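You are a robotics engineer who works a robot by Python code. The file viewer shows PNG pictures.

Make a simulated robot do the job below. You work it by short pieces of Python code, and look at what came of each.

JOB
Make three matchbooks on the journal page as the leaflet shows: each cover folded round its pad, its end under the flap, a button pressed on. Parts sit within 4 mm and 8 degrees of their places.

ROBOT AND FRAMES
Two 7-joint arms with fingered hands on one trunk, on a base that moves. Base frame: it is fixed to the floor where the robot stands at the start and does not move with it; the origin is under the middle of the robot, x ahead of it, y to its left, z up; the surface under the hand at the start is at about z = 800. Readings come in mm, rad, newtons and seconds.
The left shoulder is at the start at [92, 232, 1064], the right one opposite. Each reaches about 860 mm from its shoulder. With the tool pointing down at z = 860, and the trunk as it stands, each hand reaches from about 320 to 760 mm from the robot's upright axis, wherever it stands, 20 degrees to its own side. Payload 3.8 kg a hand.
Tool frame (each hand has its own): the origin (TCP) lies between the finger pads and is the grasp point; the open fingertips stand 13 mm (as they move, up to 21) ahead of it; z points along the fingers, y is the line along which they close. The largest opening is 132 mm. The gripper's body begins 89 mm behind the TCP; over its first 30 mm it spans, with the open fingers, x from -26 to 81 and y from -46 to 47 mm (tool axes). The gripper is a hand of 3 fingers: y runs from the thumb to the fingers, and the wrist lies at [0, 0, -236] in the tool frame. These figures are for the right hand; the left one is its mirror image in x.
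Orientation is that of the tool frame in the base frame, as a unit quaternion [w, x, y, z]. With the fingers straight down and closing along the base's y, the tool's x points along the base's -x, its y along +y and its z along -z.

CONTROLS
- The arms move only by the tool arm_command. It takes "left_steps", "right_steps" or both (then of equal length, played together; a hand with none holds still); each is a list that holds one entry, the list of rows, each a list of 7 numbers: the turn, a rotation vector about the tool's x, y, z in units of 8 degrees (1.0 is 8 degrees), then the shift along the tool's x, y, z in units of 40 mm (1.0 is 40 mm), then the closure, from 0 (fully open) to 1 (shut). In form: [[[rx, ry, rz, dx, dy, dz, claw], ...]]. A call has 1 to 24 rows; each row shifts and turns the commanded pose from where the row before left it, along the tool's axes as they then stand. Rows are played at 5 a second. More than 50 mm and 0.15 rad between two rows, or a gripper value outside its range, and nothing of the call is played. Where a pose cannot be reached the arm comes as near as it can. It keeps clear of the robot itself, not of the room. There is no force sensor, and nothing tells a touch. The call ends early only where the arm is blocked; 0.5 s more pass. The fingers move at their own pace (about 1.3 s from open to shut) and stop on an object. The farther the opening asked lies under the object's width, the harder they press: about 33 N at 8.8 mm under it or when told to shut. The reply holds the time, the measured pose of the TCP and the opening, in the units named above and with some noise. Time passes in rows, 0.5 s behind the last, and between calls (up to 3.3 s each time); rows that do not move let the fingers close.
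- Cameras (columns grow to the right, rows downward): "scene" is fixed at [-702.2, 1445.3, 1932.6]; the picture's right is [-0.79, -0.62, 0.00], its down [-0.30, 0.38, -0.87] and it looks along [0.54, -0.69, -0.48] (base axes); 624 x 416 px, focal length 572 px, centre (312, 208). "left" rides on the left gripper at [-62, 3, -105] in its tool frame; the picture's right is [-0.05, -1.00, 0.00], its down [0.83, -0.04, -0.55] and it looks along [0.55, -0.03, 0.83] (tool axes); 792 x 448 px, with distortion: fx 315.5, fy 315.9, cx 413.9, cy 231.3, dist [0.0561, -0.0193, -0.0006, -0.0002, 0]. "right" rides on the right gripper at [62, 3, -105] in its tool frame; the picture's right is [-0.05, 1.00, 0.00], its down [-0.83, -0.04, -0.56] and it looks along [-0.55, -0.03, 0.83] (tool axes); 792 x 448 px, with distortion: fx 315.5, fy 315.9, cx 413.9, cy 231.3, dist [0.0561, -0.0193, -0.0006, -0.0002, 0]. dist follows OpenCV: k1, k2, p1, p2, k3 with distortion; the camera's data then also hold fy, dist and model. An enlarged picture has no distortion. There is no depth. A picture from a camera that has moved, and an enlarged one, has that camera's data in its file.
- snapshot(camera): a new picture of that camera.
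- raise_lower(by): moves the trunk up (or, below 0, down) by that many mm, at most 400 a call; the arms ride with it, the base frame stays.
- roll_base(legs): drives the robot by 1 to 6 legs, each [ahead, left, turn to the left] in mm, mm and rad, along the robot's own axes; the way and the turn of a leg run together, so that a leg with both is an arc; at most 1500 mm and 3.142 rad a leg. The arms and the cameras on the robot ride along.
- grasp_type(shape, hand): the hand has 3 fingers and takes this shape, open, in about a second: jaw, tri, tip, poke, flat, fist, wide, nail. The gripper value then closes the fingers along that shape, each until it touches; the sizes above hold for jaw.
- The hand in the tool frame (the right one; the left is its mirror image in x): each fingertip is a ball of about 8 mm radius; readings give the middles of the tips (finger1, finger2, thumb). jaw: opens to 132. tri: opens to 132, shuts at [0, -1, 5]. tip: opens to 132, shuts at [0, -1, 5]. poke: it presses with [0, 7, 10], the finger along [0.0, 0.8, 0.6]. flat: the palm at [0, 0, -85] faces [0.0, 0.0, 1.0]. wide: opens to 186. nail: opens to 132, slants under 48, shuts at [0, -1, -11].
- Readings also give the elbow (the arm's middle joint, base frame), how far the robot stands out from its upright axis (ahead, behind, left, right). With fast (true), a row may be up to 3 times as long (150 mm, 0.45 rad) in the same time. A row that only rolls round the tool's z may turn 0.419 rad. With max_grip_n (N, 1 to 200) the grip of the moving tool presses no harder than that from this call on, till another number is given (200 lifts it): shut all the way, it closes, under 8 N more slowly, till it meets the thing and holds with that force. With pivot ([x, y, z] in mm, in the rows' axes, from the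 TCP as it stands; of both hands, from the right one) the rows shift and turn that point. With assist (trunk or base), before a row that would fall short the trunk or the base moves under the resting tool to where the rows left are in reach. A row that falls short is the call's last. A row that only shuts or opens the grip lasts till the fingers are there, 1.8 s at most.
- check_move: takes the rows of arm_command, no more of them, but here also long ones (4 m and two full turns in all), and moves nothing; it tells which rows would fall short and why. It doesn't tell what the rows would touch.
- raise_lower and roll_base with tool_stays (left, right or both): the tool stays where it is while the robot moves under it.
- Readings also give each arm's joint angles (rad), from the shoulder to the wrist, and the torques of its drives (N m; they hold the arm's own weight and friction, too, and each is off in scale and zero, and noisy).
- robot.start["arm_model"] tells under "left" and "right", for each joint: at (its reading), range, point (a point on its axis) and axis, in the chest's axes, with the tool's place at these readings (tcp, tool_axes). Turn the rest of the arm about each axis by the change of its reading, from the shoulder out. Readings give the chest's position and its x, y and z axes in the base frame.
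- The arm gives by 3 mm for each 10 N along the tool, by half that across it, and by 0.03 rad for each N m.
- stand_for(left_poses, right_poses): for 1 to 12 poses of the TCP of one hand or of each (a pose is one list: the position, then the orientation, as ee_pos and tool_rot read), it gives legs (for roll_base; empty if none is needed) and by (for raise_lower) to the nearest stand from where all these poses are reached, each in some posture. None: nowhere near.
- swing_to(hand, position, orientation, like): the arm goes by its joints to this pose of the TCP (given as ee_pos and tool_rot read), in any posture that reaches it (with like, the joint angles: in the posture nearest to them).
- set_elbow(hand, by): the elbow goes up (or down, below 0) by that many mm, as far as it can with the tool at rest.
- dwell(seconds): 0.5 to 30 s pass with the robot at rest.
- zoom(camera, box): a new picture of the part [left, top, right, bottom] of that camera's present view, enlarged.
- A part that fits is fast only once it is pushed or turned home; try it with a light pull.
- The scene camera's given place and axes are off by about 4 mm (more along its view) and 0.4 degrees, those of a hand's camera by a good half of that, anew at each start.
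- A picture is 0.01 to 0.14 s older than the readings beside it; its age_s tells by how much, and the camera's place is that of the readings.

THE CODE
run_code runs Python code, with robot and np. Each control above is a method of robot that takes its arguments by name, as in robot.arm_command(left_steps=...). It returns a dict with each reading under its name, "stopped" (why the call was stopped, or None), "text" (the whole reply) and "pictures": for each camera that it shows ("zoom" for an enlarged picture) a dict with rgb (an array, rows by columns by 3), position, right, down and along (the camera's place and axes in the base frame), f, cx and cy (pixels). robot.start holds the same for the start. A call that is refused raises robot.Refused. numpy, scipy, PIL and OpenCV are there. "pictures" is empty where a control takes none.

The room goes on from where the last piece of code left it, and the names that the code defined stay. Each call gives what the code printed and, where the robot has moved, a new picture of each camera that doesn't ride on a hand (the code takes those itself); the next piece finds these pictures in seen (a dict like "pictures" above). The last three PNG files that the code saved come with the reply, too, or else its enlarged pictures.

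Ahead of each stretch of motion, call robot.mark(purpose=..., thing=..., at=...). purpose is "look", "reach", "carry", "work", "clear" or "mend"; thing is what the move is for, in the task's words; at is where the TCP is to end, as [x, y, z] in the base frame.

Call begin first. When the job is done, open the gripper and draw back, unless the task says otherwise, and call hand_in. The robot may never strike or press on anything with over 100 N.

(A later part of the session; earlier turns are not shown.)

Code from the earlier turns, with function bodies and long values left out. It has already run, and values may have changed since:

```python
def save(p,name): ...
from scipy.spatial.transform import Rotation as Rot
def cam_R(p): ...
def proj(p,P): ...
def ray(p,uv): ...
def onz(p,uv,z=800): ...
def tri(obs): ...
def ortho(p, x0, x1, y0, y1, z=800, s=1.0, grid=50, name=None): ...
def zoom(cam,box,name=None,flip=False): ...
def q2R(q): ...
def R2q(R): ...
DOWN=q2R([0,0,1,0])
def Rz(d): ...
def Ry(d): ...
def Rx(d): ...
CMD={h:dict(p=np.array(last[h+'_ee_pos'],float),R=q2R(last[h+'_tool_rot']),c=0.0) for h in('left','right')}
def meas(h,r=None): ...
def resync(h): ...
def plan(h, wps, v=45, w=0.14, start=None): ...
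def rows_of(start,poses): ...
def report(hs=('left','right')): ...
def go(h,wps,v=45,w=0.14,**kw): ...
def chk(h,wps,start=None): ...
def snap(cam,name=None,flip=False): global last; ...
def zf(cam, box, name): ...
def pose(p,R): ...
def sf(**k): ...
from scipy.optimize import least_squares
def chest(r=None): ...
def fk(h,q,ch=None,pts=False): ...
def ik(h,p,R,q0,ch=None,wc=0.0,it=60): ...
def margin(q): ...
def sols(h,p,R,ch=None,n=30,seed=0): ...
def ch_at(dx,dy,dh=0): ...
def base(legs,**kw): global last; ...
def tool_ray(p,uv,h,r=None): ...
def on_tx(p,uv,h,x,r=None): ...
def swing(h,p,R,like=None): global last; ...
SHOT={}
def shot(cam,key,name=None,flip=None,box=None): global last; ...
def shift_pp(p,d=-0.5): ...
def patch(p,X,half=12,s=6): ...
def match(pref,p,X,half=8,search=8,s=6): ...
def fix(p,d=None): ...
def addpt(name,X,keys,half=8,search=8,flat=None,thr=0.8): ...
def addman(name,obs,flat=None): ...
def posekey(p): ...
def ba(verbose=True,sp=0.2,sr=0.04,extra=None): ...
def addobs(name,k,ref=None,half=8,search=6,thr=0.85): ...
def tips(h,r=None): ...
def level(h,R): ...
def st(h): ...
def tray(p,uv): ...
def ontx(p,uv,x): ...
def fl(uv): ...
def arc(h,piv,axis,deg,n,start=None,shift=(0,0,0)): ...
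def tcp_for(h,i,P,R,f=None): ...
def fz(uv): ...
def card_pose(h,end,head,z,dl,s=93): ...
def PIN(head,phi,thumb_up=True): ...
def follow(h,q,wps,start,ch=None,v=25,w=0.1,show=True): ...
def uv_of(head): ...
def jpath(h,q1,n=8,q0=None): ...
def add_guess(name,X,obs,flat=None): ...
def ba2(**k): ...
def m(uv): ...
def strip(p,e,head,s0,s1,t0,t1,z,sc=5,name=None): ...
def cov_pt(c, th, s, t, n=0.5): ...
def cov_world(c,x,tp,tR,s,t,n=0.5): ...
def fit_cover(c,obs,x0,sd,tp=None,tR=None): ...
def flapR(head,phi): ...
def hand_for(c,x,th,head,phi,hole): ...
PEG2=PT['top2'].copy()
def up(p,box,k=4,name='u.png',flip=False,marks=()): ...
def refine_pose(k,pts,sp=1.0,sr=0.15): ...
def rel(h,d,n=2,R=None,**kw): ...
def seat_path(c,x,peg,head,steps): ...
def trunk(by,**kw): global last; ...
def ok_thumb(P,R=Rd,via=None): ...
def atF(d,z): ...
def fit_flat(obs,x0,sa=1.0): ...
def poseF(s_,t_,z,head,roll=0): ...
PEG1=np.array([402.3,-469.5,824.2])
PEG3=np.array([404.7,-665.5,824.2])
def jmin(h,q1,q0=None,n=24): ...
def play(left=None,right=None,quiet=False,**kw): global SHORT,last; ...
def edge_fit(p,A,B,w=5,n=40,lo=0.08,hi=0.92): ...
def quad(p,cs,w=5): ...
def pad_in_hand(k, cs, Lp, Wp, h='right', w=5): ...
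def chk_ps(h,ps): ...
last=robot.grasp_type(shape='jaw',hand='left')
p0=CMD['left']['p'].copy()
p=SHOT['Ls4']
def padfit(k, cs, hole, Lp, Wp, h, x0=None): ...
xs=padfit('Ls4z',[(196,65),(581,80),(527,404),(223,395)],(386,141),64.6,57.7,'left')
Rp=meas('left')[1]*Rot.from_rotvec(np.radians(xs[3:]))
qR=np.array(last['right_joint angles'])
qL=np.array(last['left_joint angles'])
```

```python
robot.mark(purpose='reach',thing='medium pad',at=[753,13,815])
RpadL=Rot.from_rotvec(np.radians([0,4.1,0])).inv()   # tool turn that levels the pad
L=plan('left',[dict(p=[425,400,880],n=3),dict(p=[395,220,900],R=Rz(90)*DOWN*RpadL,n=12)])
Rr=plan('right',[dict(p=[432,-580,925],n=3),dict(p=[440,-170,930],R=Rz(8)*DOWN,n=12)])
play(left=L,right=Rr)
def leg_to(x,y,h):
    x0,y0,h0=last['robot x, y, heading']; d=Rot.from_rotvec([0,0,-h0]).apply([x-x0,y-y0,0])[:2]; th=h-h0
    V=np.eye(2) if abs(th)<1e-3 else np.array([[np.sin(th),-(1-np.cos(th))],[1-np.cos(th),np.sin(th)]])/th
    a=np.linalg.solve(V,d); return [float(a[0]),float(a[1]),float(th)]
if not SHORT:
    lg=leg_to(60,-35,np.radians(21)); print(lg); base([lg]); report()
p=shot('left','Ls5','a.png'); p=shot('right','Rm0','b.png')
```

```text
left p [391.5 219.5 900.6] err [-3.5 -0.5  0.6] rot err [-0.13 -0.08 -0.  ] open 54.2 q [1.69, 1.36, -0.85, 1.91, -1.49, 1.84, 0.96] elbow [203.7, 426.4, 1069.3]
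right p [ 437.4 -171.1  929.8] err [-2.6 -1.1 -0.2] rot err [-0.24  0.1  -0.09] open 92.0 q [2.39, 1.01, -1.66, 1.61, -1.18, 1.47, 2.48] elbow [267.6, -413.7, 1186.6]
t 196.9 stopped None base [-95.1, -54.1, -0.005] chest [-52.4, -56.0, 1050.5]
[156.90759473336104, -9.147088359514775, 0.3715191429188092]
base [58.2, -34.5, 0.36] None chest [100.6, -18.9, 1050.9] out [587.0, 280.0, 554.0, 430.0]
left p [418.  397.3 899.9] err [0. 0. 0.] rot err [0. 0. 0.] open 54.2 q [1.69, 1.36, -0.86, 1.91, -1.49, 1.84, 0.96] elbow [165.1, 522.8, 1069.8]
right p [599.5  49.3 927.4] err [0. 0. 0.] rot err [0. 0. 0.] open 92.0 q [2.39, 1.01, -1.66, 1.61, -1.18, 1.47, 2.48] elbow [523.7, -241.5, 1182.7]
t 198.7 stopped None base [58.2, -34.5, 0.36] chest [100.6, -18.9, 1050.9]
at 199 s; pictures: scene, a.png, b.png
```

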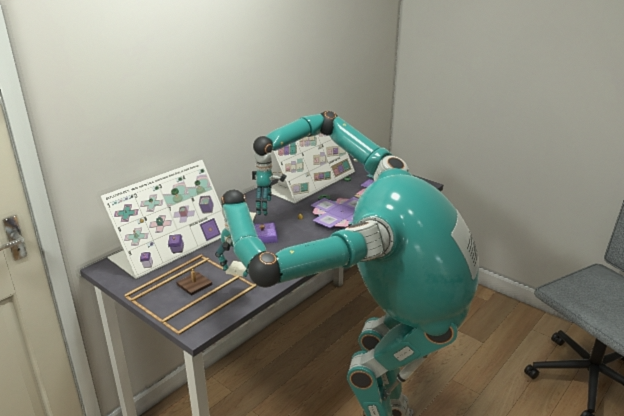

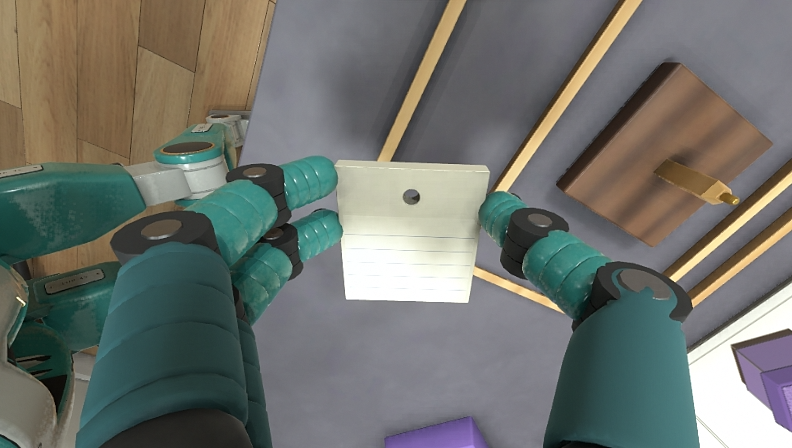

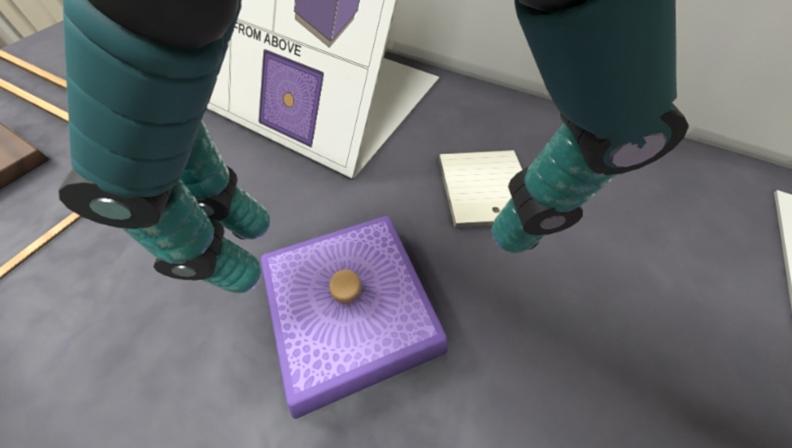

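```python
u,vv=uv_of(28)
Gm=np.array([753,13,0])-u*4
go('right',[dict(p=[690,10,905],R=Rz(28)*DOWN,c=0.33),dict(p=Gm+np.array([0,0,848]),c=0.37,v=30)])
st('right')
p=shot('right','Rm1','a.png')
```

```text
right p [752.   11.5 849.1] err [2.53 0.38 1.1 ] rot err [-0.22  0.42  0.02] open 83.1 q [2.16, 0.88, -1.67, 1.0, -1.25, 1.45, 1.99] elbow [545.2, -203.7, 1113.9]
t 200.4 stopped None base [58.7, -34.4, 0.362] chest [100.7, -19.1, 1051.0]
cmd [749.47  11.12 848.  ] err [2.53 0.38 1.1 ] tq [24.94, 3.82, 5.76, -1.56, -0.08, -0.1, 0.1] tips [[11.5, 49.2, 4.8], [-12.4, 49.9, 5.0], [-0.4, -51.2, 4.1]] tipz [844.39 844.   845.  ] open 83.1
at 200 s; pictures: scene, a.png
```

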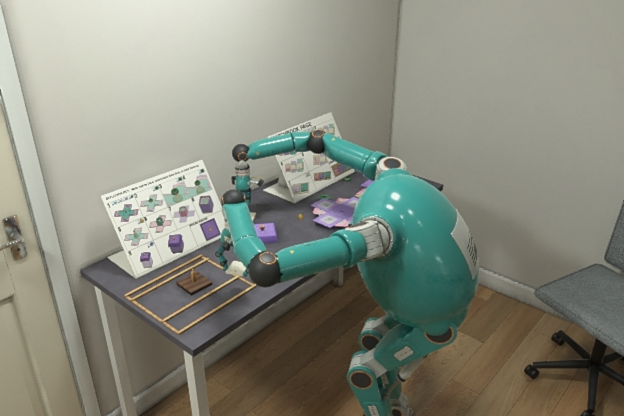

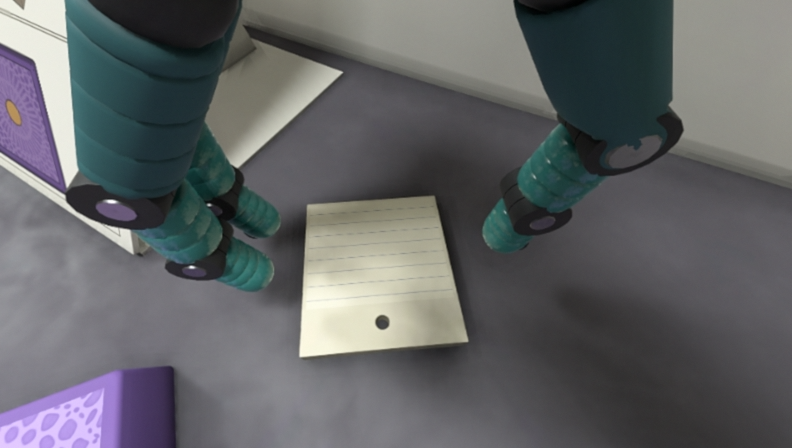

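```python
p=SHOT['Rm1']; q=fix(p)
cs=quad(p,[fl(c) for c in [(307,204),(434,196),(468,341),(299,356)]],4)
W=np.array([onz(q,c,808.8) for c in cs]); print(W)
c=W.mean(0); d=(W[0]+W[1]-W[2]-W[3])/2; w=(W[0]+W[3]-W[1]-W[2])/2
print('centre',c,'L',np.linalg.norm(d),'W',np.linalg.norm(w),'head',np.degrees(np.arctan2(d[1],d[0])),np.degrees(np.arctan2(w[1],w[0]))-90,'hole',onz(q,fl((382.5,322)),808.8))
T=tips('right'); mid=((T[0]+T[1])/2+T[2])/2; print(mid, 'along',(c-mid)@u,'left',(c-mid)@vv)
```

```text
[[771.98  64.78 808.8 ]
 [808.97   0.42 808.8 ]
 [738.65 -39.77 808.8 ]
 [701.8   24.49 808.8 ]]
centre [755.35  12.48 808.8 ] L 80.95759321665571 W 74.150324678295 head 29.804079972055046 29.862721304589627 hole [729.98  -2.29 808.8 ]
[752.73  10.95 844.6 ] along 3.030047012485835 left 0.11840826912740914
at 200 s; pictures: none, as the robot has not moved
```

```python
p0=CMD['right']['p'].copy()
go('right',[dict(p=[p0[0],p0[1],822],R=Rz(29.8)*DOWN,c=0.40,n=2),dict(p=[p0[0],p0[1],811.3],n=3)])
st('right')
T=tips('right'); mid=((T[0]+T[1])/2+T[2])/2; print(mid, 'along',(c-mid)@u,'left',(c-mid)@vv)
p=shot('right','Rm2','a.png')
```

```text
right p [750.3  12.4 814.6] err [0.83 1.28 3.3 ] rot err [-0.03  0.11 -0.  ] open 79.4 q [2.11, 0.87, -1.68, 1.0, -1.27, 1.39, 1.96] elbow [547.5, -204.5, 1098.6]
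t 201.7 stopped None base [58.6, -34.5, 0.362] chest [100.4, -19.2, 1051.0]
cmd [749.47  11.12 811.3 ] err [0.83 1.28 3.3 ] tq [21.56, 3.34, 5.4, -1.41, 0.1, -0.05, -0.04] tips [[11.9, 48.3, 5.3], [-12.5, 48.3, 4.7], [0.1, -49.3, 3.6]] tipz [809.35 809.9  810.97] open 79.4
[750.63  12.01 810.3 ] along 4.389400231754531 left -1.804580704327627
at 202 s; pictures: scene, a.png
```

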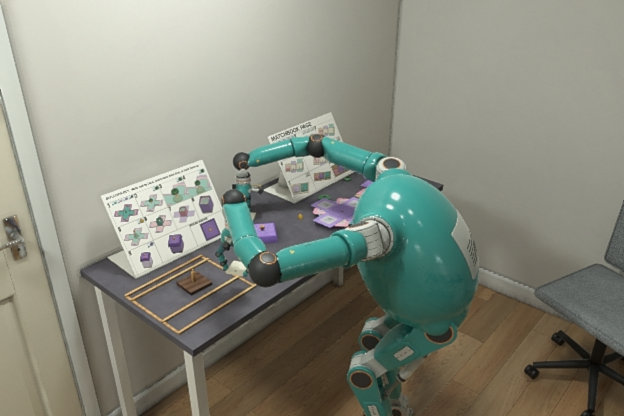

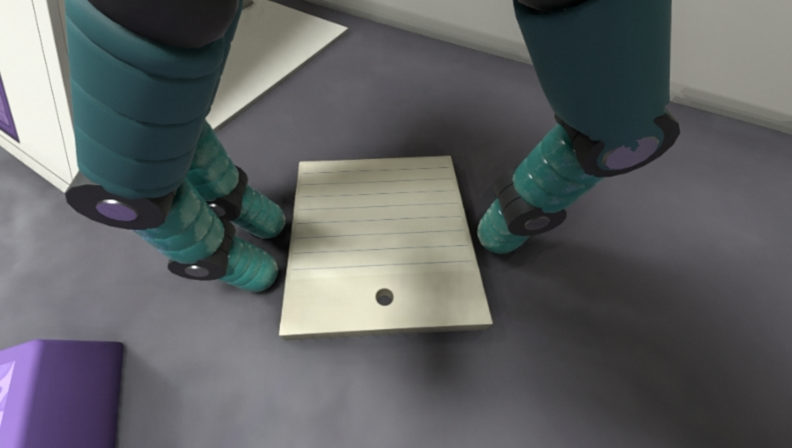

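```python
u,vv=uv_of(29.8)
ps=arc('right',CMD['right']['p'],u,0.7,2,shift=-0.8*vv+np.array([0,0,-1.6]))
play(right=ps,quiet=True); print(tips('right')[:,2])
go('right',[dict(c=0.56,cnow=True,n=3)],max_grip_n=6,quiet=True)
st('right')
p=shot('right','Rm3','a.png')
```

```text
[809.42 809.9  810.02]
cmd [749.87  10.43 809.7 ] err [1.03 0.77 5.5 ] tq [19.12, 2.74, 3.99, -1.21, 0.1, -0.18, 0.01] tips [[12.5, 42.3, 5.1], [-12.3, 42.0, 4.9], [0.3, -44.5, 3.8]] tipz [810.43 810.74 810.99] open 70.3
at 203 s; pictures: scene, a.png
```

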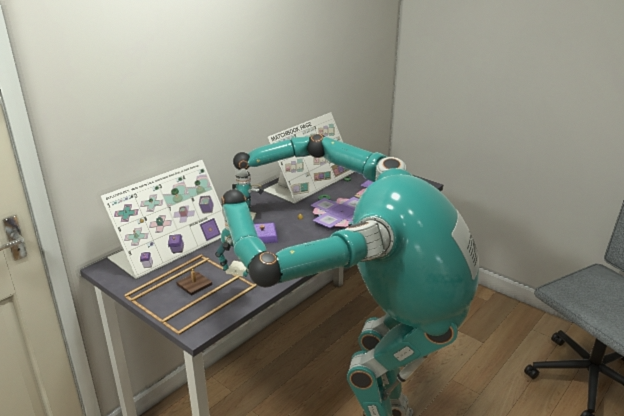

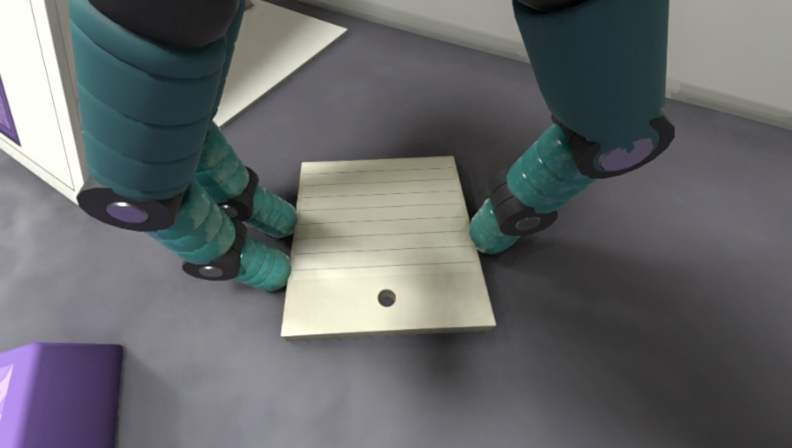

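```python
robot.mark(purpose='carry',thing='medium pad',at=[430,-559,822])
p0=CMD['right']['p'].copy()
go('right',[dict(p=p0+np.array([0,0,8]),n=3),dict(p=p0+np.array([0,0,17]),n=2)],quiet=True)
st('right')
p=shot('right','Rm4','a.png')
for k in ['Rm3','Rm4']:
    print(quad(SHOT[k],[fl(c) for c in [(302,162),(454,156),(496,325),(282,335)]],4))
```

```text
cmd [749.87  10.43 826.7 ] err [ 1.03  0.77 -0.1 ] tq [24.97, 3.99, 6.05, -1.62, -0.02, 0.06, 0.08] tips [[12.5, 42.3, 5.1], [-12.3, 42.0, 4.9], [0.3, -44.5, 3.8]] tipz [822.   822.22 822.26] open 69.6
[[489.49 284.84]
 [338.05 291.52]
 [295.52 122.46]
 [510.62 111.39]]
[[489.92 284.11]
 [339.05 290.52]
 [296.82 122.18]
 [511.27 111.22]]
at 205 s; pictures: scene, a.png
```

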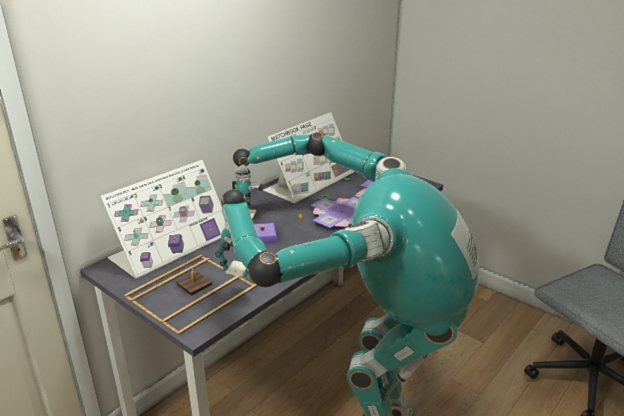

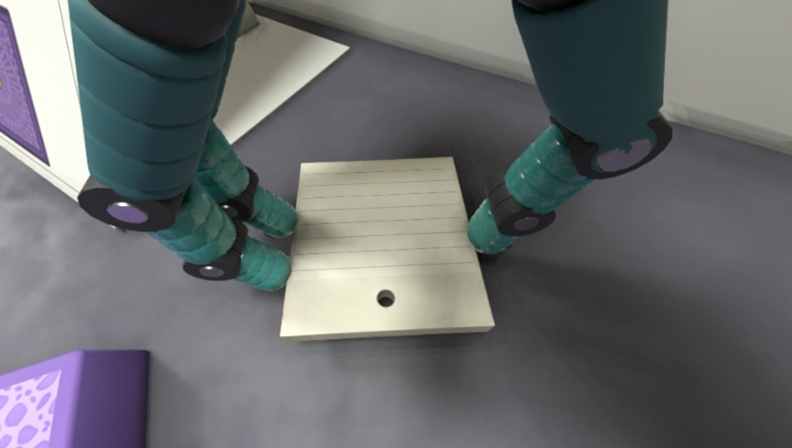

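```python
for bx,by,hd in [(-70,-450,0),(-90,-420,0),(-130,-380,0),(-130,-380,-10),(-160,-360,-10),(-100,-420,10),(-100,-420,20),(-60,-470,15),(-60,-470,25),(-130,-380,10)]:
    ch=ch_at(bx-2.2,by-3.6,hd)
    q,e,er=ik('left',np.array([406,-470,825.]),Rz(182)*DOWN*RpadL,[2.2,1.0,-1.47,1.6,-1.3,1.5,2.6],ch,wc=0.5,it=100)
    q2,e2,er2=ik('right',np.array([428,-559,825.]),Rz(1.5)*DOWN,[1.95,1.2,-1.6,1.3,-1.2,1.4,1.9],ch,wc=0.5,it=100)
    print(bx,by,hd,'wheel %.0f seat %.0f'%(np.hypot(bx+302,by+695),np.hypot(bx+250,by+650)),'L',np.round(q,2).tolist(),'%.0f %.3f'%(e,er),'R',np.round(q2,2).tolist(),'%.0f %.3f'%(e2,er2))
p=shot('right','Rm5')
print(quad(SHOT['Rm5'],[fl(c) for c in [(302,162),(454,156),(496,325),(282,335)]],4))
p=shot('scene','z1','a.png',box=[420,200,624,416])
```

```text
-70 -450 0 wheel 337 seat 269 L [2.37, 0.66, -1.79, 1.61, -1.14, 1.21, 2.91] 0 0.000 R [2.18, 1.02, -1.62, 1.83, -1.39, 1.33, 2.79] 0 0.000
-90 -420 0 wheel 347 seat 280 L [2.37, 0.55, -1.79, 1.44, -1.1, 1.24, 2.85] 0 0.000 R [2.15, 1.07, -1.6, 1.77, -1.39, 1.35, 2.68] 0 0.000
-130 -380 0 wheel 359 seat 295 L [2.32, 0.38, -1.74, 1.09, -1.09, 1.35, 2.71] 0 0.000 R [2.11, 1.1, -1.59, 1.62, -1.38, 1.37, 2.5] 0 0.000
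-130 -380 -10 wheel 359 seat 295 L [2.32, 0.66, -1.8, 1.37, -1.11, 1.27, 2.85] 0 0.000 R [2.17, 0.81, -1.62, 1.39, -1.34, 1.37, 2.38] 0 0.000
-160 -360 -10 wheel 364 seat 304 L [2.28, 0.56, -1.77, 1.14, -1.11, 1.34, 2.74] 0 0.000 R [2.16, 0.77, -1.61, 1.22, -1.32, 1.4, 2.25] 0 0.000
-100 -420 10 wheel 341 seat 275 L [2.35, 0.28, -1.71, 1.13, -1.11, 1.35, 2.68] 0 0.000 R [2.06, 1.33, -1.54, 1.92, -1.43, 1.37, 2.74] 0 0.000
-100 -420 20 wheel 341 seat 275 L [2.34, -0.01, -1.62, 0.8, -1.15, 1.46, 2.5] 0 0.000 R [1.89, 1.62, -1.41, 2.08, -1.45, 1.38, 2.78] 0 0.000
-60 -470 15 wheel 330 seat 262 L [2.38, 0.37, -1.72, 1.38, -1.13, 1.28, 2.74] 0 0.000 R [2.07, 1.37, -1.54, 2.11, -1.45, 1.35, 2.97] 0 0.007
-60 -470 25 wheel 330 seat 262 L [2.38, 0.13, -1.64, 1.14, -1.14, 1.37, 2.6] 0 0.000 R [1.89, 1.66, -1.4, 2.27, -1.46, 1.37, 2.97] 0 0.047
-130 -380 10 wheel 359 seat 295 L [2.3, 0.06, -1.63, 0.71, -1.15, 1.47, 2.52] 0 0.000 R [2.01, 1.39, -1.52, 1.82, -1.42, 1.38, 2.58] 0 0.000
[[489.86 284.07]
 [339.09 290.56]
 [296.85 122.32]
 [511.28 111.16]]
at 205 s; pictures: a.png
```

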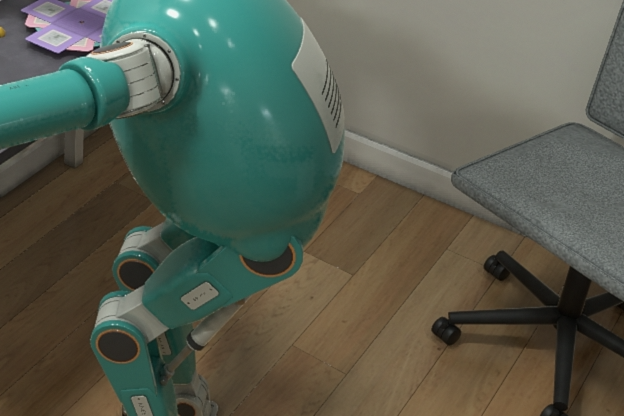

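```python
def rel2w(xr,yr,z):
    x0,y0,h0=last['robot x, y, heading']; return np.array([x0,y0,0])+Rot.from_rotvec([0,0,h0]).apply([xr,yr,z])
hd=np.degrees(last['robot x, y, heading'][2])
p0=CMD['right']['p'].copy()
Rr=plan('right',[dict(p=p0+np.array([-15,-8,40]),n=3),dict(p=rel2w(490,-165,880),R=Rz(hd-5+1)*DOWN,n=11)])
L=plan('left',[dict(p=rel2w(470,130,900),R=Rz(hd-5+180)*DOWN*RpadL,n=14)])
print(rel2w(490,-165,880),rel2w(470,130,900))
play(left=L,right=Rr)
p=shot('right','Rm6','a.png'); print(quad(SHOT['Rm6'],[fl(c) for c in [(302,162),(454,156),(496,325),(282,335)]],4))
p=shot('left','Ls6','b.png')
```

```text
[575.28 -15.18 880.  ] [452.1  253.62 900.  ]
left p [450.8 252.2 900.1] err [-1.3  -1.42  0.1 ] rot err [-0.25  0.03  0.02] open 54.2 q [1.95, 1.07, -1.09, 1.87, -1.37, 1.75, 2.76] elbow [261.0, 470.2, 1085.4]
right p [576.6 -14.4 880.9] err [1.32 0.78 0.9 ] rot err [ 0.31  0.28 -0.06] open 69.6 q [2.34, 1.22, -1.71, 1.91, -1.26, 1.35, 2.76] elbow [521.6, -301.7, 1169.1]
t 208.3 stopped None base [58.6, -34.4, 0.362] chest [102.0, -18.6, 1050.3]
[[489.52 284.22]
 [339.47 290.25]
 [296.81 122.07]
 [511.64 111.49]]
at 208 s; pictures: scene, a.png, b.png
```

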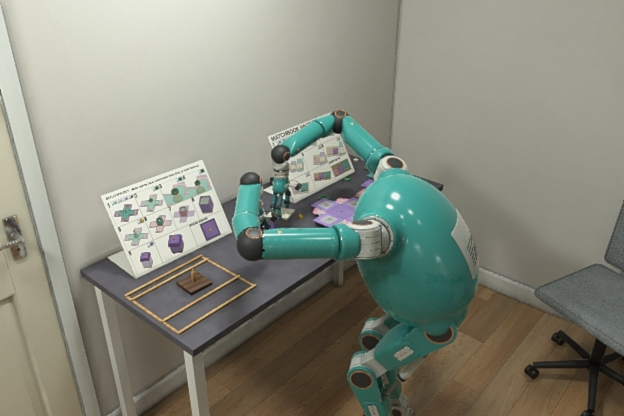

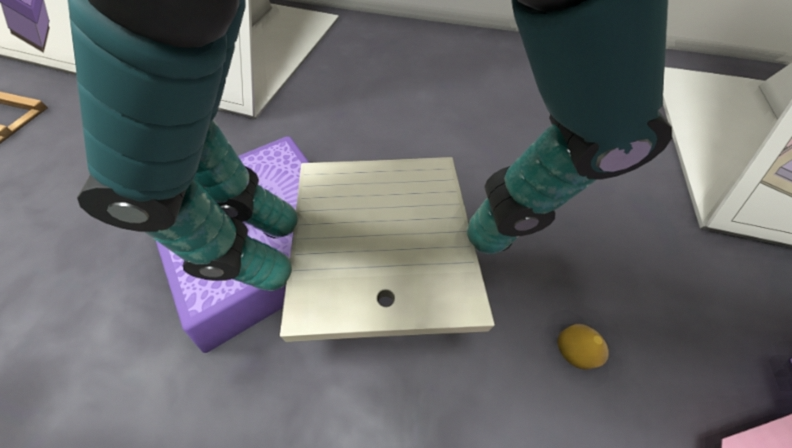

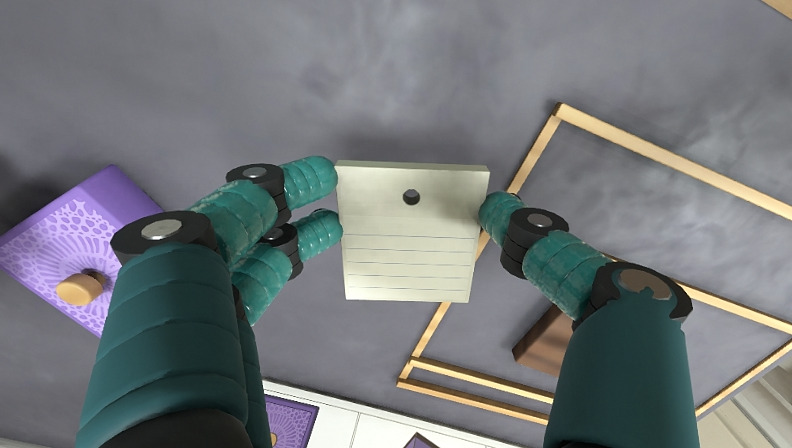

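```python
lg=leg_to(-75,-415,np.radians(5)); print(lg); base([lg]); report()
p=shot('right','Rm7','a.png'); print(quad(SHOT['Rm7'],[fl(c) for c in [(302,162),(454,156),(496,325),(282,335)]],4))
p=shot('left','Ls7','b.png',flip=True)
```

```text
[-215.699339677501, -342.354180685186, -0.2747335374002835]
base [-71.3, -422.8, 0.086] None chest [-24.2, -418.8, 1051.1] out [540.0, 280.0, 464.0, 487.0]
left p [ 386.2 -253.   900.2] err [0. 0. 0.] rot err [0. 0. 0.] open 54.2 q [1.95, 1.07, -1.09, 1.88, -1.37, 1.75, 2.76] elbow [263.6, 9.0, 1086.5]
right p [ 434.  -543.4  880. ] err [0. 0. 0.] rot err [0. 0. 0.] open 69.6 q [2.34, 1.21, -1.71, 1.91, -1.27, 1.35, 2.76] elbow [299.6, -804.0, 1173.1]
t 212.1 stopped None base [-71.3, -422.8, 0.086] chest [-24.2, -418.8, 1051.1]
[[489.82 284.16]
 [339.41 290.19]
 [297.27 122.32]
 [511.1  111.48]]
at 212 s; pictures: scene, a.png, b.png
```

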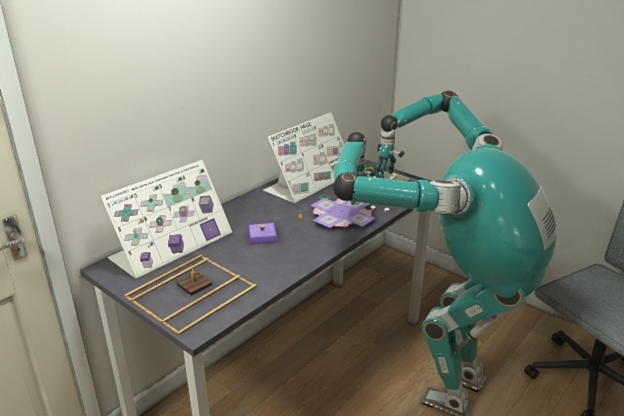

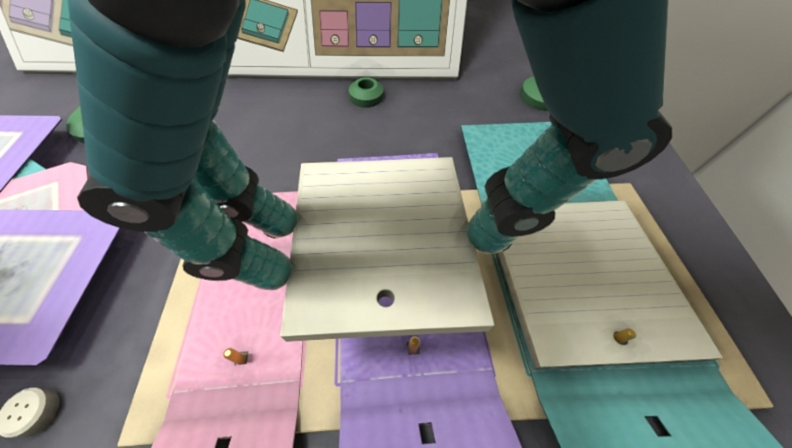

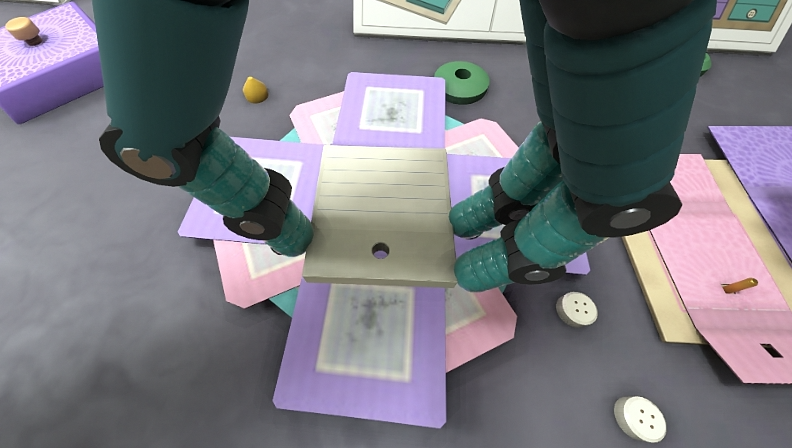

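```python
p=shot('right','Rm7z','a.png',box=[281,0,521,200])
p=shot('right','Rm7y','b.png',box=[271,95,531,305])
q=fix(SHOT['Rm7'])
for P in (PEG1,PEG2,PEG3): print(P, fl(proj(q,P)))
xm=padfit('Rm7',[(297.27,122.32),(511.1,111.48),(489.82,284.16),(339.41,290.19)],fl((385.3,298)),81,74.1,'right')
```

```text
[ 402.3 -469.5  824.2] (np.float64(225.82728467167703), np.float64(353.61444429913723))
[ 403.31 -560.55  824.24] (np.float64(414.96459156996804), np.float64(342.0882391793982))
[ 404.7 -665.5  824.2] (np.float64(629.3142049195128), np.float64(332.9777223828136))
Rm7 hole top in tool [25.92 -1.6   5.36] rot [0.23 0.1  0.34] res [ 0.1 -0.1  0.  -0.   0.1 -0.1 -0.1  0.  -0.1  0.1]
at 212 s; pictures: a.png, b.png
```

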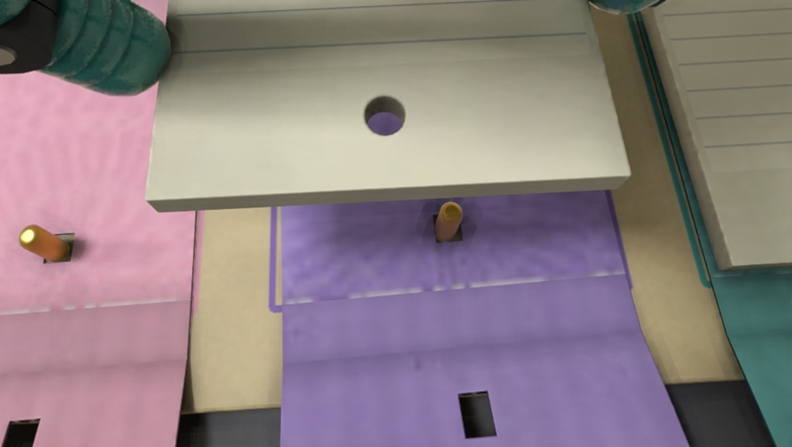

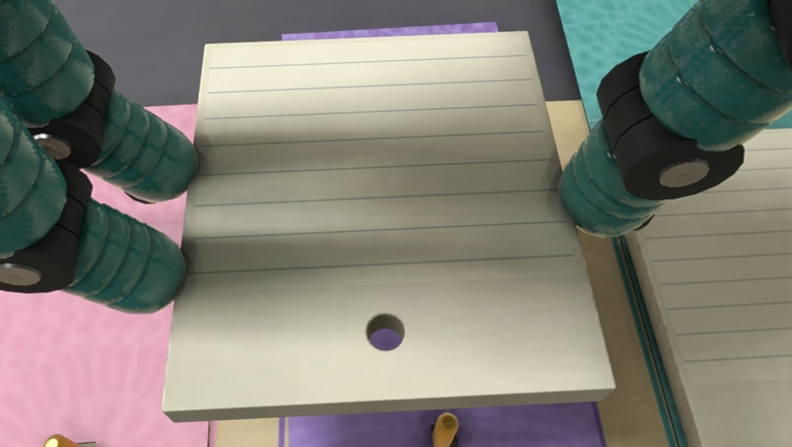

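```python
qz=fix(SHOT['Rm7z'])
P2=onz(qz,fz((452,211.5)),824.2); P1=onz(qz,fz((28,236)),824.2); print('peg2',P2,'peg1',P1)
for uv in [(284,303),(629,274),(283,445),(686,445),(284,212),(609,195)]: print(uv,onz(qz,fz(uv),807.7))
qy=fix(SHOT['Rm7y'])
for uv in [(282,34),(497,22)]: print('far',onz(qy,fz(uv),810))
ortho(q,340,590,-740,-400,z=807.7,s=3,grid=20,name='a.png')
pm,Rm=meas('right'); print('hole now',pm+Rm.apply(xm[:3]), 'pad yaw',np.degrees(np.arctan2(*( (Rm*Rot.from_rotvec(np.radians(xm[3:]))).apply([-1,0,0])[[1,0]]))))
```

```text
peg2 [ 403.97 -560.67  824.2 ] peg1 [ 402.6  -470.18  824.2 ]
(284, 303) [ 389.68 -523.2   807.7 ]
(629, 274) [ 392.48 -601.38  807.7 ]
(283, 445) [ 363.86 -523.62  807.7 ]
(686, 445) [ 360.65 -605.3   807.7 ]
(284, 212) [ 409.06 -522.72  807.7 ]
(609, 195) [ 409.86 -600.75  807.7 ]
far [ 542.83 -516.33  810.  ]
far [ 545.62 -594.82  810.  ]
hole now [ 408.1  -545.38  874.65] pad yaw 0.46173522581730725
at 212 s; pictures: a.png
```

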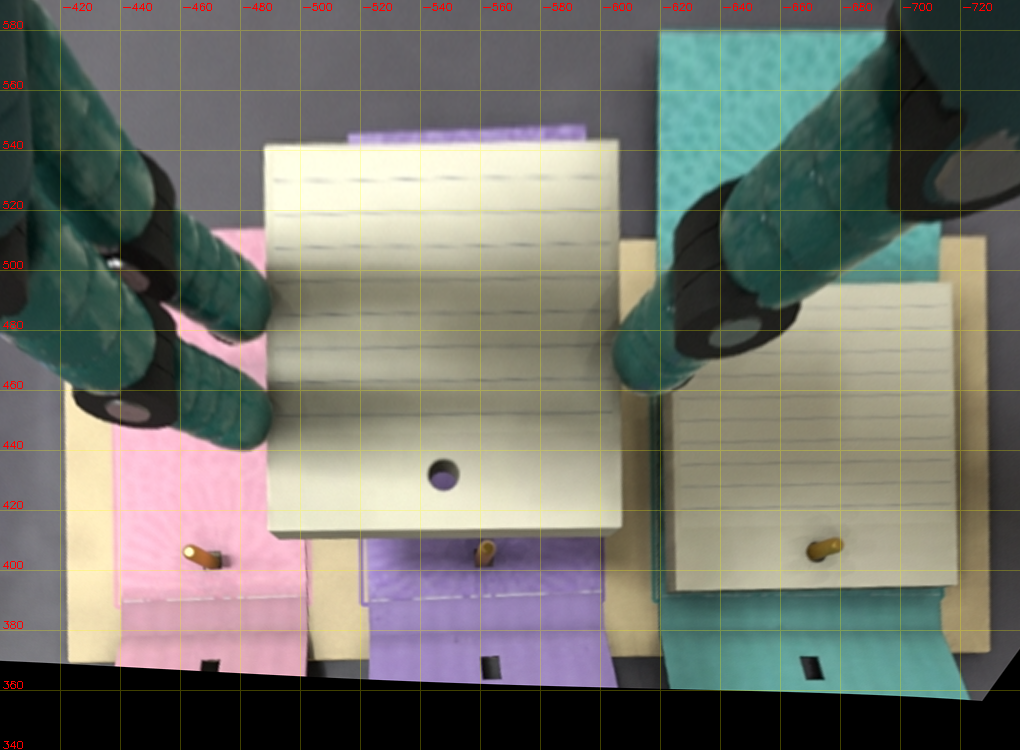

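```python
PEG2=np.array([403.9,-560.6,824.2])
Rt=Rz(2.0)*DOWN*Rot.from_rotvec(np.radians(xm[3:])).inv()
Ht=PEG2+np.array([0,0,6+7.2])
pt=Ht-Rt.apply(xm[:3]); print(pt)
go('right',[dict(p=pt+np.array([0,0,8]),R=Rt,n=3),dict(p=pt,n=2)])
pm,Rm=meas('right'); print('hole now',pm+Rm.apply(xm[:3]))
p=shot('right','Rm8','a.png',box=[346,95,466,195])
qz=fix(p); print(fz(proj(qz,PEG2)))
```

```text
[ 429.73 -557.96  842.81]
right p [ 430.5 -558.4  843.6] err [ 0.77 -0.44  0.79] rot err [-0.1  -0.47  0.07] open 69.6 q [2.26, 1.24, -1.74, 1.96, -1.35, 1.28, 2.75] elbow [301.0, -817.7, 1155.7]
t 213.5 stopped None base [-71.4, -423.1, 0.086] chest [-23.4, -419.1, 1050.3]
hole now [ 404.72 -561.08  837.98]
(np.float64(391.46403624692647), np.float64(257.08450469731525))
at 213 s; pictures: scene, a.png
```

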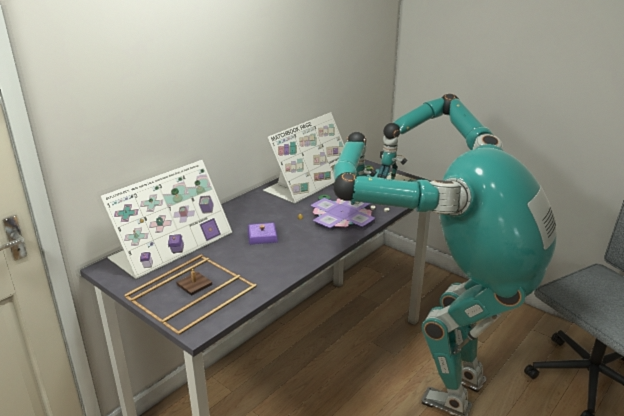

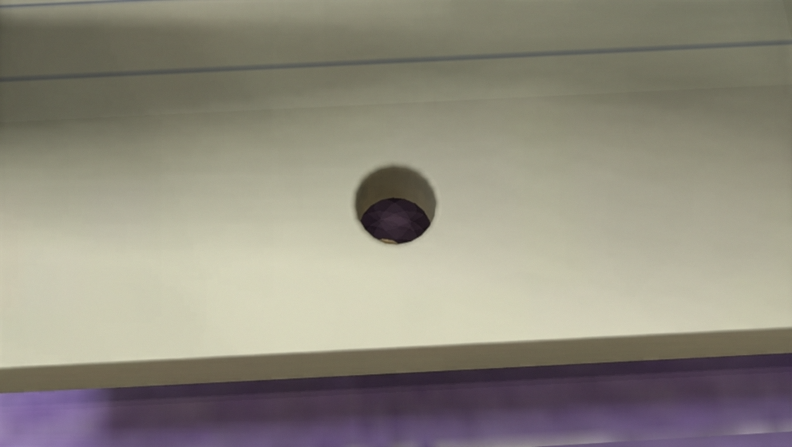

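```python
rel('right',[-0.7,0.7,-5.5],n=2)
pm,Rm=meas('right'); print('hole now',pm+Rm.apply(xm[:3]))
p=shot('right','Rm9','a.png',box=[346,95,466,195])
qz=fix(p); print(fz(proj(qz,PEG2)))
```

```text
right asked [-0.7  0.7 -5.5] got [-1.5 -0.1 -5.6] now [ 429.  -558.5  838. ] q [2.26, 1.24, -1.74, 1.96, -1.36, 1.28, 2.75] tq [17.46, 1.29, 7.13, -1.65, -0.01, -0.08, -0.01]
hole now [ 403.22 -561.18  832.38]
(np.float64(398.15242839981715), np.float64(231.07428309693506))
at 214 s; pictures: scene, a.png
```

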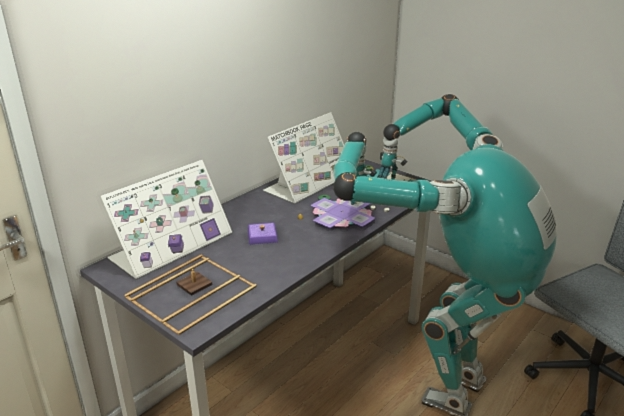

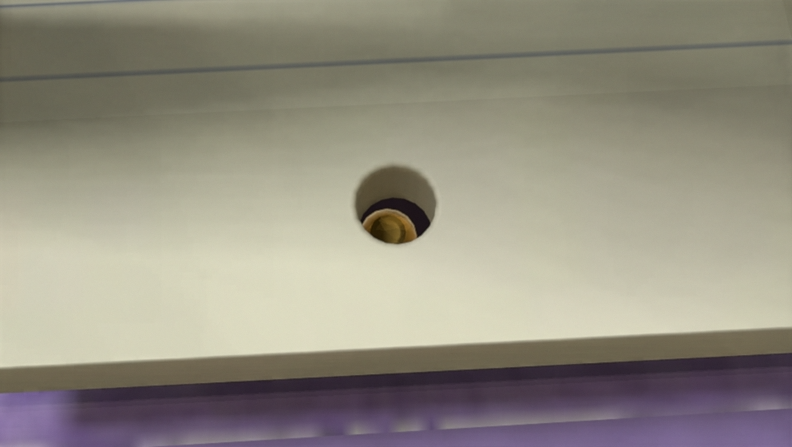

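```python
p0=CMD['right']['p'].copy()
go('right',[dict(p=p0+np.array([0.2,0.6,-5]),n=3),dict(p=p0+np.array([0.2,0.6,-17]),n=4)])
pm,Rm=meas('right'); print('hole now',pm+Rm.apply(xm[:3]))
p=shot('right','Rm10','a.png')
```

```text
right p [ 430.5 -557.8  821.3] err [ 1.27 -1.14  0.99] rot err [-0.1  -0.47  0.07] open 69.6 q [2.22, 1.23, -1.75, 1.96, -1.39, 1.25, 2.76] elbow [307.8, -817.3, 1144.9]
t 216.1 stopped None base [-71.4, -423.1, 0.086] chest [-23.4, -419.0, 1050.3]
hole now [ 404.72 -560.48  815.68]
at 216 s; pictures: scene, a.png
```

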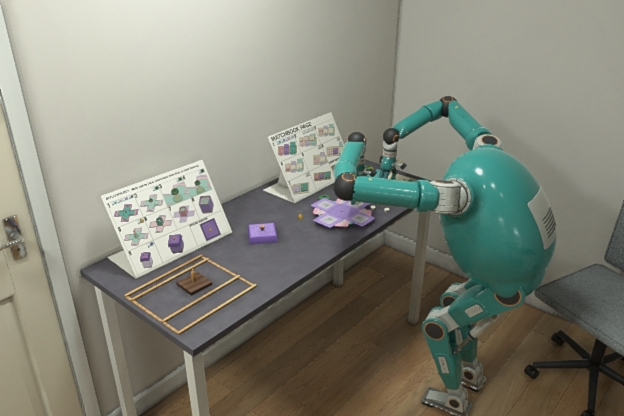

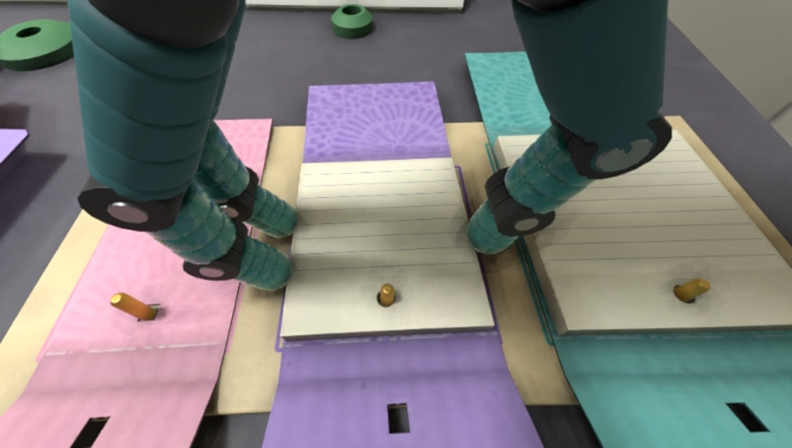

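```python
robot.mark(purpose='clear',thing='medium pad',at=[420,-670,920])
p0=CMD['right']['p'].copy()
go('right',[dict(p=p0+np.array([0,0,-0.5]),c=0.415,cnow=True,n=3),dict(p=p0+np.array([0,0,30]),n=2)],quiet=True)
p=shot('right','Rm11','a.png')
robot.mark(purpose='carry',thing='small pad',at=[406,-470,822])
xsR=Rot.from_rotvec(np.radians(xs[3:]))
Rt=Rz(181.5)*DOWN*xsR.inv()
pt=np.array([402.6,-470.2,824.2+6+7.2])-Rt.apply(xs[:3])
Rr=plan('right',[dict(p=[428,-600,890],R=Rz(15)*DOWN,n=2),dict(p=[410,-680,915],R=Rz(90)*DOWN,n=10)])
L=plan('left',[dict(p=[400,-300,895],n=4),dict(p=pt+np.array([22,0,32]),R=Rt,n=8)])
play(left=L,right=Rr)
p=shot('left','Ls8','b.png',flip=True)
```

```text
left p [ 426.7 -466.1  872.5] err [-2.13  1.89 -0.04] rot err [ 0.08 -0.3   0.21] open 54.2 q [2.12, 0.43, -1.25, 1.32, -1.46, 1.66, 2.86] elbow [323.2, -192.8, 1084.0]
right p [ 409.2 -679.4  916.1] err [-0.8  0.6  1.1] rot err [-0.   -0.    0.08] open 76.7 q [2.22, 1.62, -1.55, 2.03, -1.28, 1.52, 0.95] elbow [211.2, -906.1, 1158.1]
t 221.1 stopped None base [-71.4, -423.0, 0.086] chest [-25.6, -417.9, 1053.7]
at 221 s; pictures: scene, a.png, b.png
```

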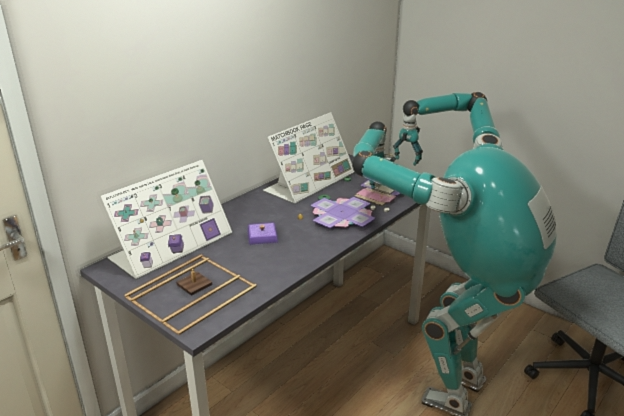

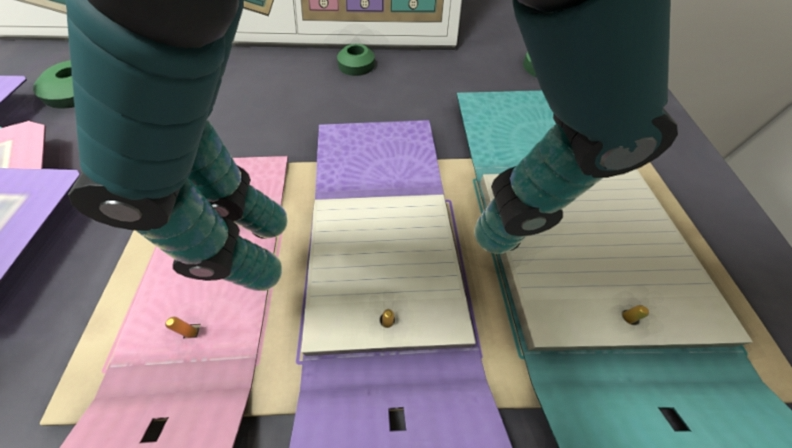

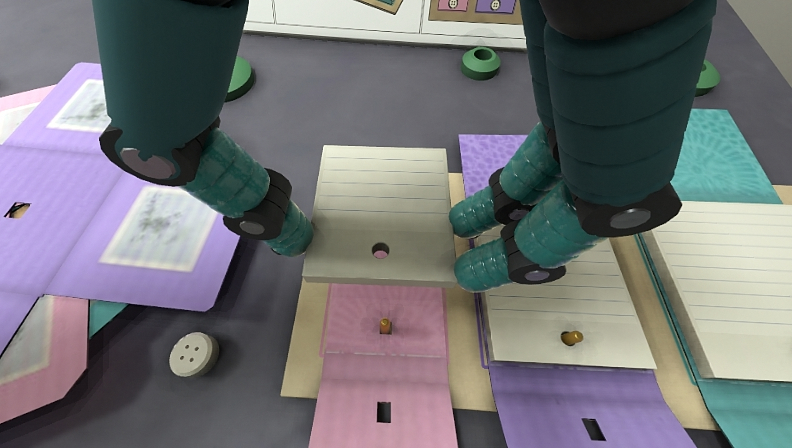

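```python
p=shot('left','Ls8z','a.png',box=[306,10,506,210],flip=True)
p=shot('left','Ls8y','b.png',box=[320,140,510,320])
q=fix(SHOT['Rm11'])
for uv in [(287,156),(234,157)]: print('pink far',onz(q,fl(uv),808))
print('pink right edge',onz(q,fl((248,400)),808),onz(q,fl((262,320)),807.7),onz(q,fl((280,195)),808))
p=shot('right','Rw0','c.png')
```

```text
pink far [ 513.04 -497.75  808.  ]
pink far [ 512.58 -463.63  808.  ]
pink right edge [ 375.14 -502.65  808.  ] [ 406.86 -501.75  807.7 ] [ 480.59 -498.23  808.  ]
at 221 s; pictures: a.png, b.png, c.png
```

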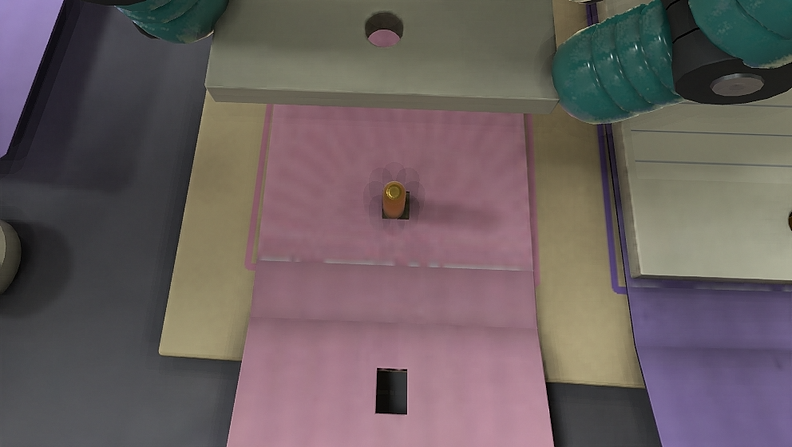

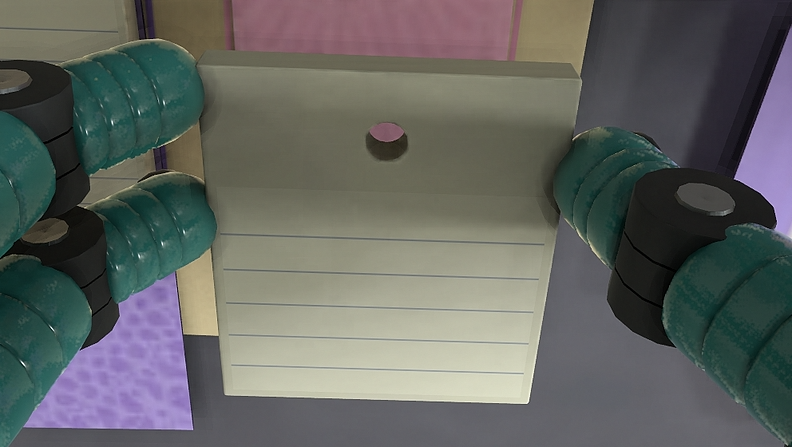

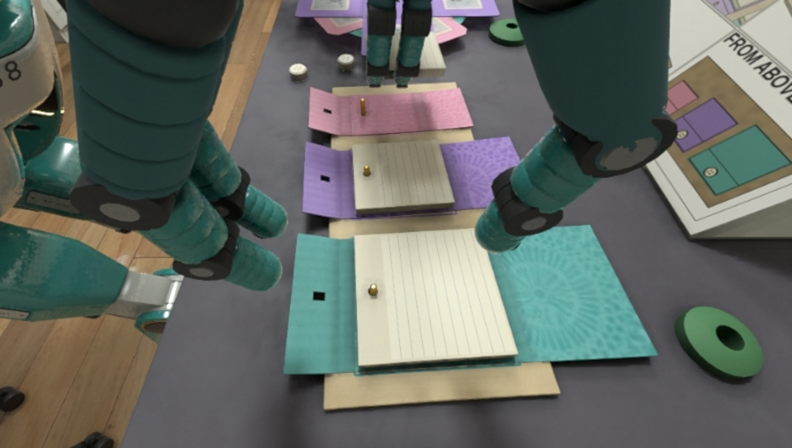

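```python
qz=fix(SHOT['Ls8z']); P1=onz(qz,fz((394,190)),824.2); print('peg1 (left cam)',P1)
Rt=Rz(181.8)*DOWN*xsR.inv()
pt=P1+np.array([0,0,3.5+7.2])-Rt.apply(xs[:3])+np.array([1.5,-1.5,0])
go('left',[dict(p=pt+np.array([0,0,10]),R=Rt,n=3),dict(p=pt,n=2)])
pm,Rm=meas('left'); print('hole now',pm+Rm.apply(xs[:3]))
p=shot('left','Ls9','a.png',box=[351,145,471,245],flip=True)
qz=fix(p); print(fz(proj(qz,P1)))
p=shot('right','Rw1','b.png',box=[300,300,500,400])
```

```text
peg1 (left cam) [ 405.36 -468.86  824.2 ]
left p [ 410.9 -468.9  838.6] err [-0.18 -0.77  0.56] rot err [ 0.08 -0.3  -0.09] open 54.2 q [2.06, 0.44, -1.28, 1.4, -1.5, 1.61, 2.91] elbow [322.7, -184.9, 1066.4]
t 222.6 stopped None base [-71.4, -423.1, 0.086] chest [-25.6, -418.2, 1053.7]
hole now [ 406.7  -471.12  835.44]
(np.float64(419.5368735378952), np.float64(268.96849837588036))
at 223 s; pictures: scene, a.png, b.png
```

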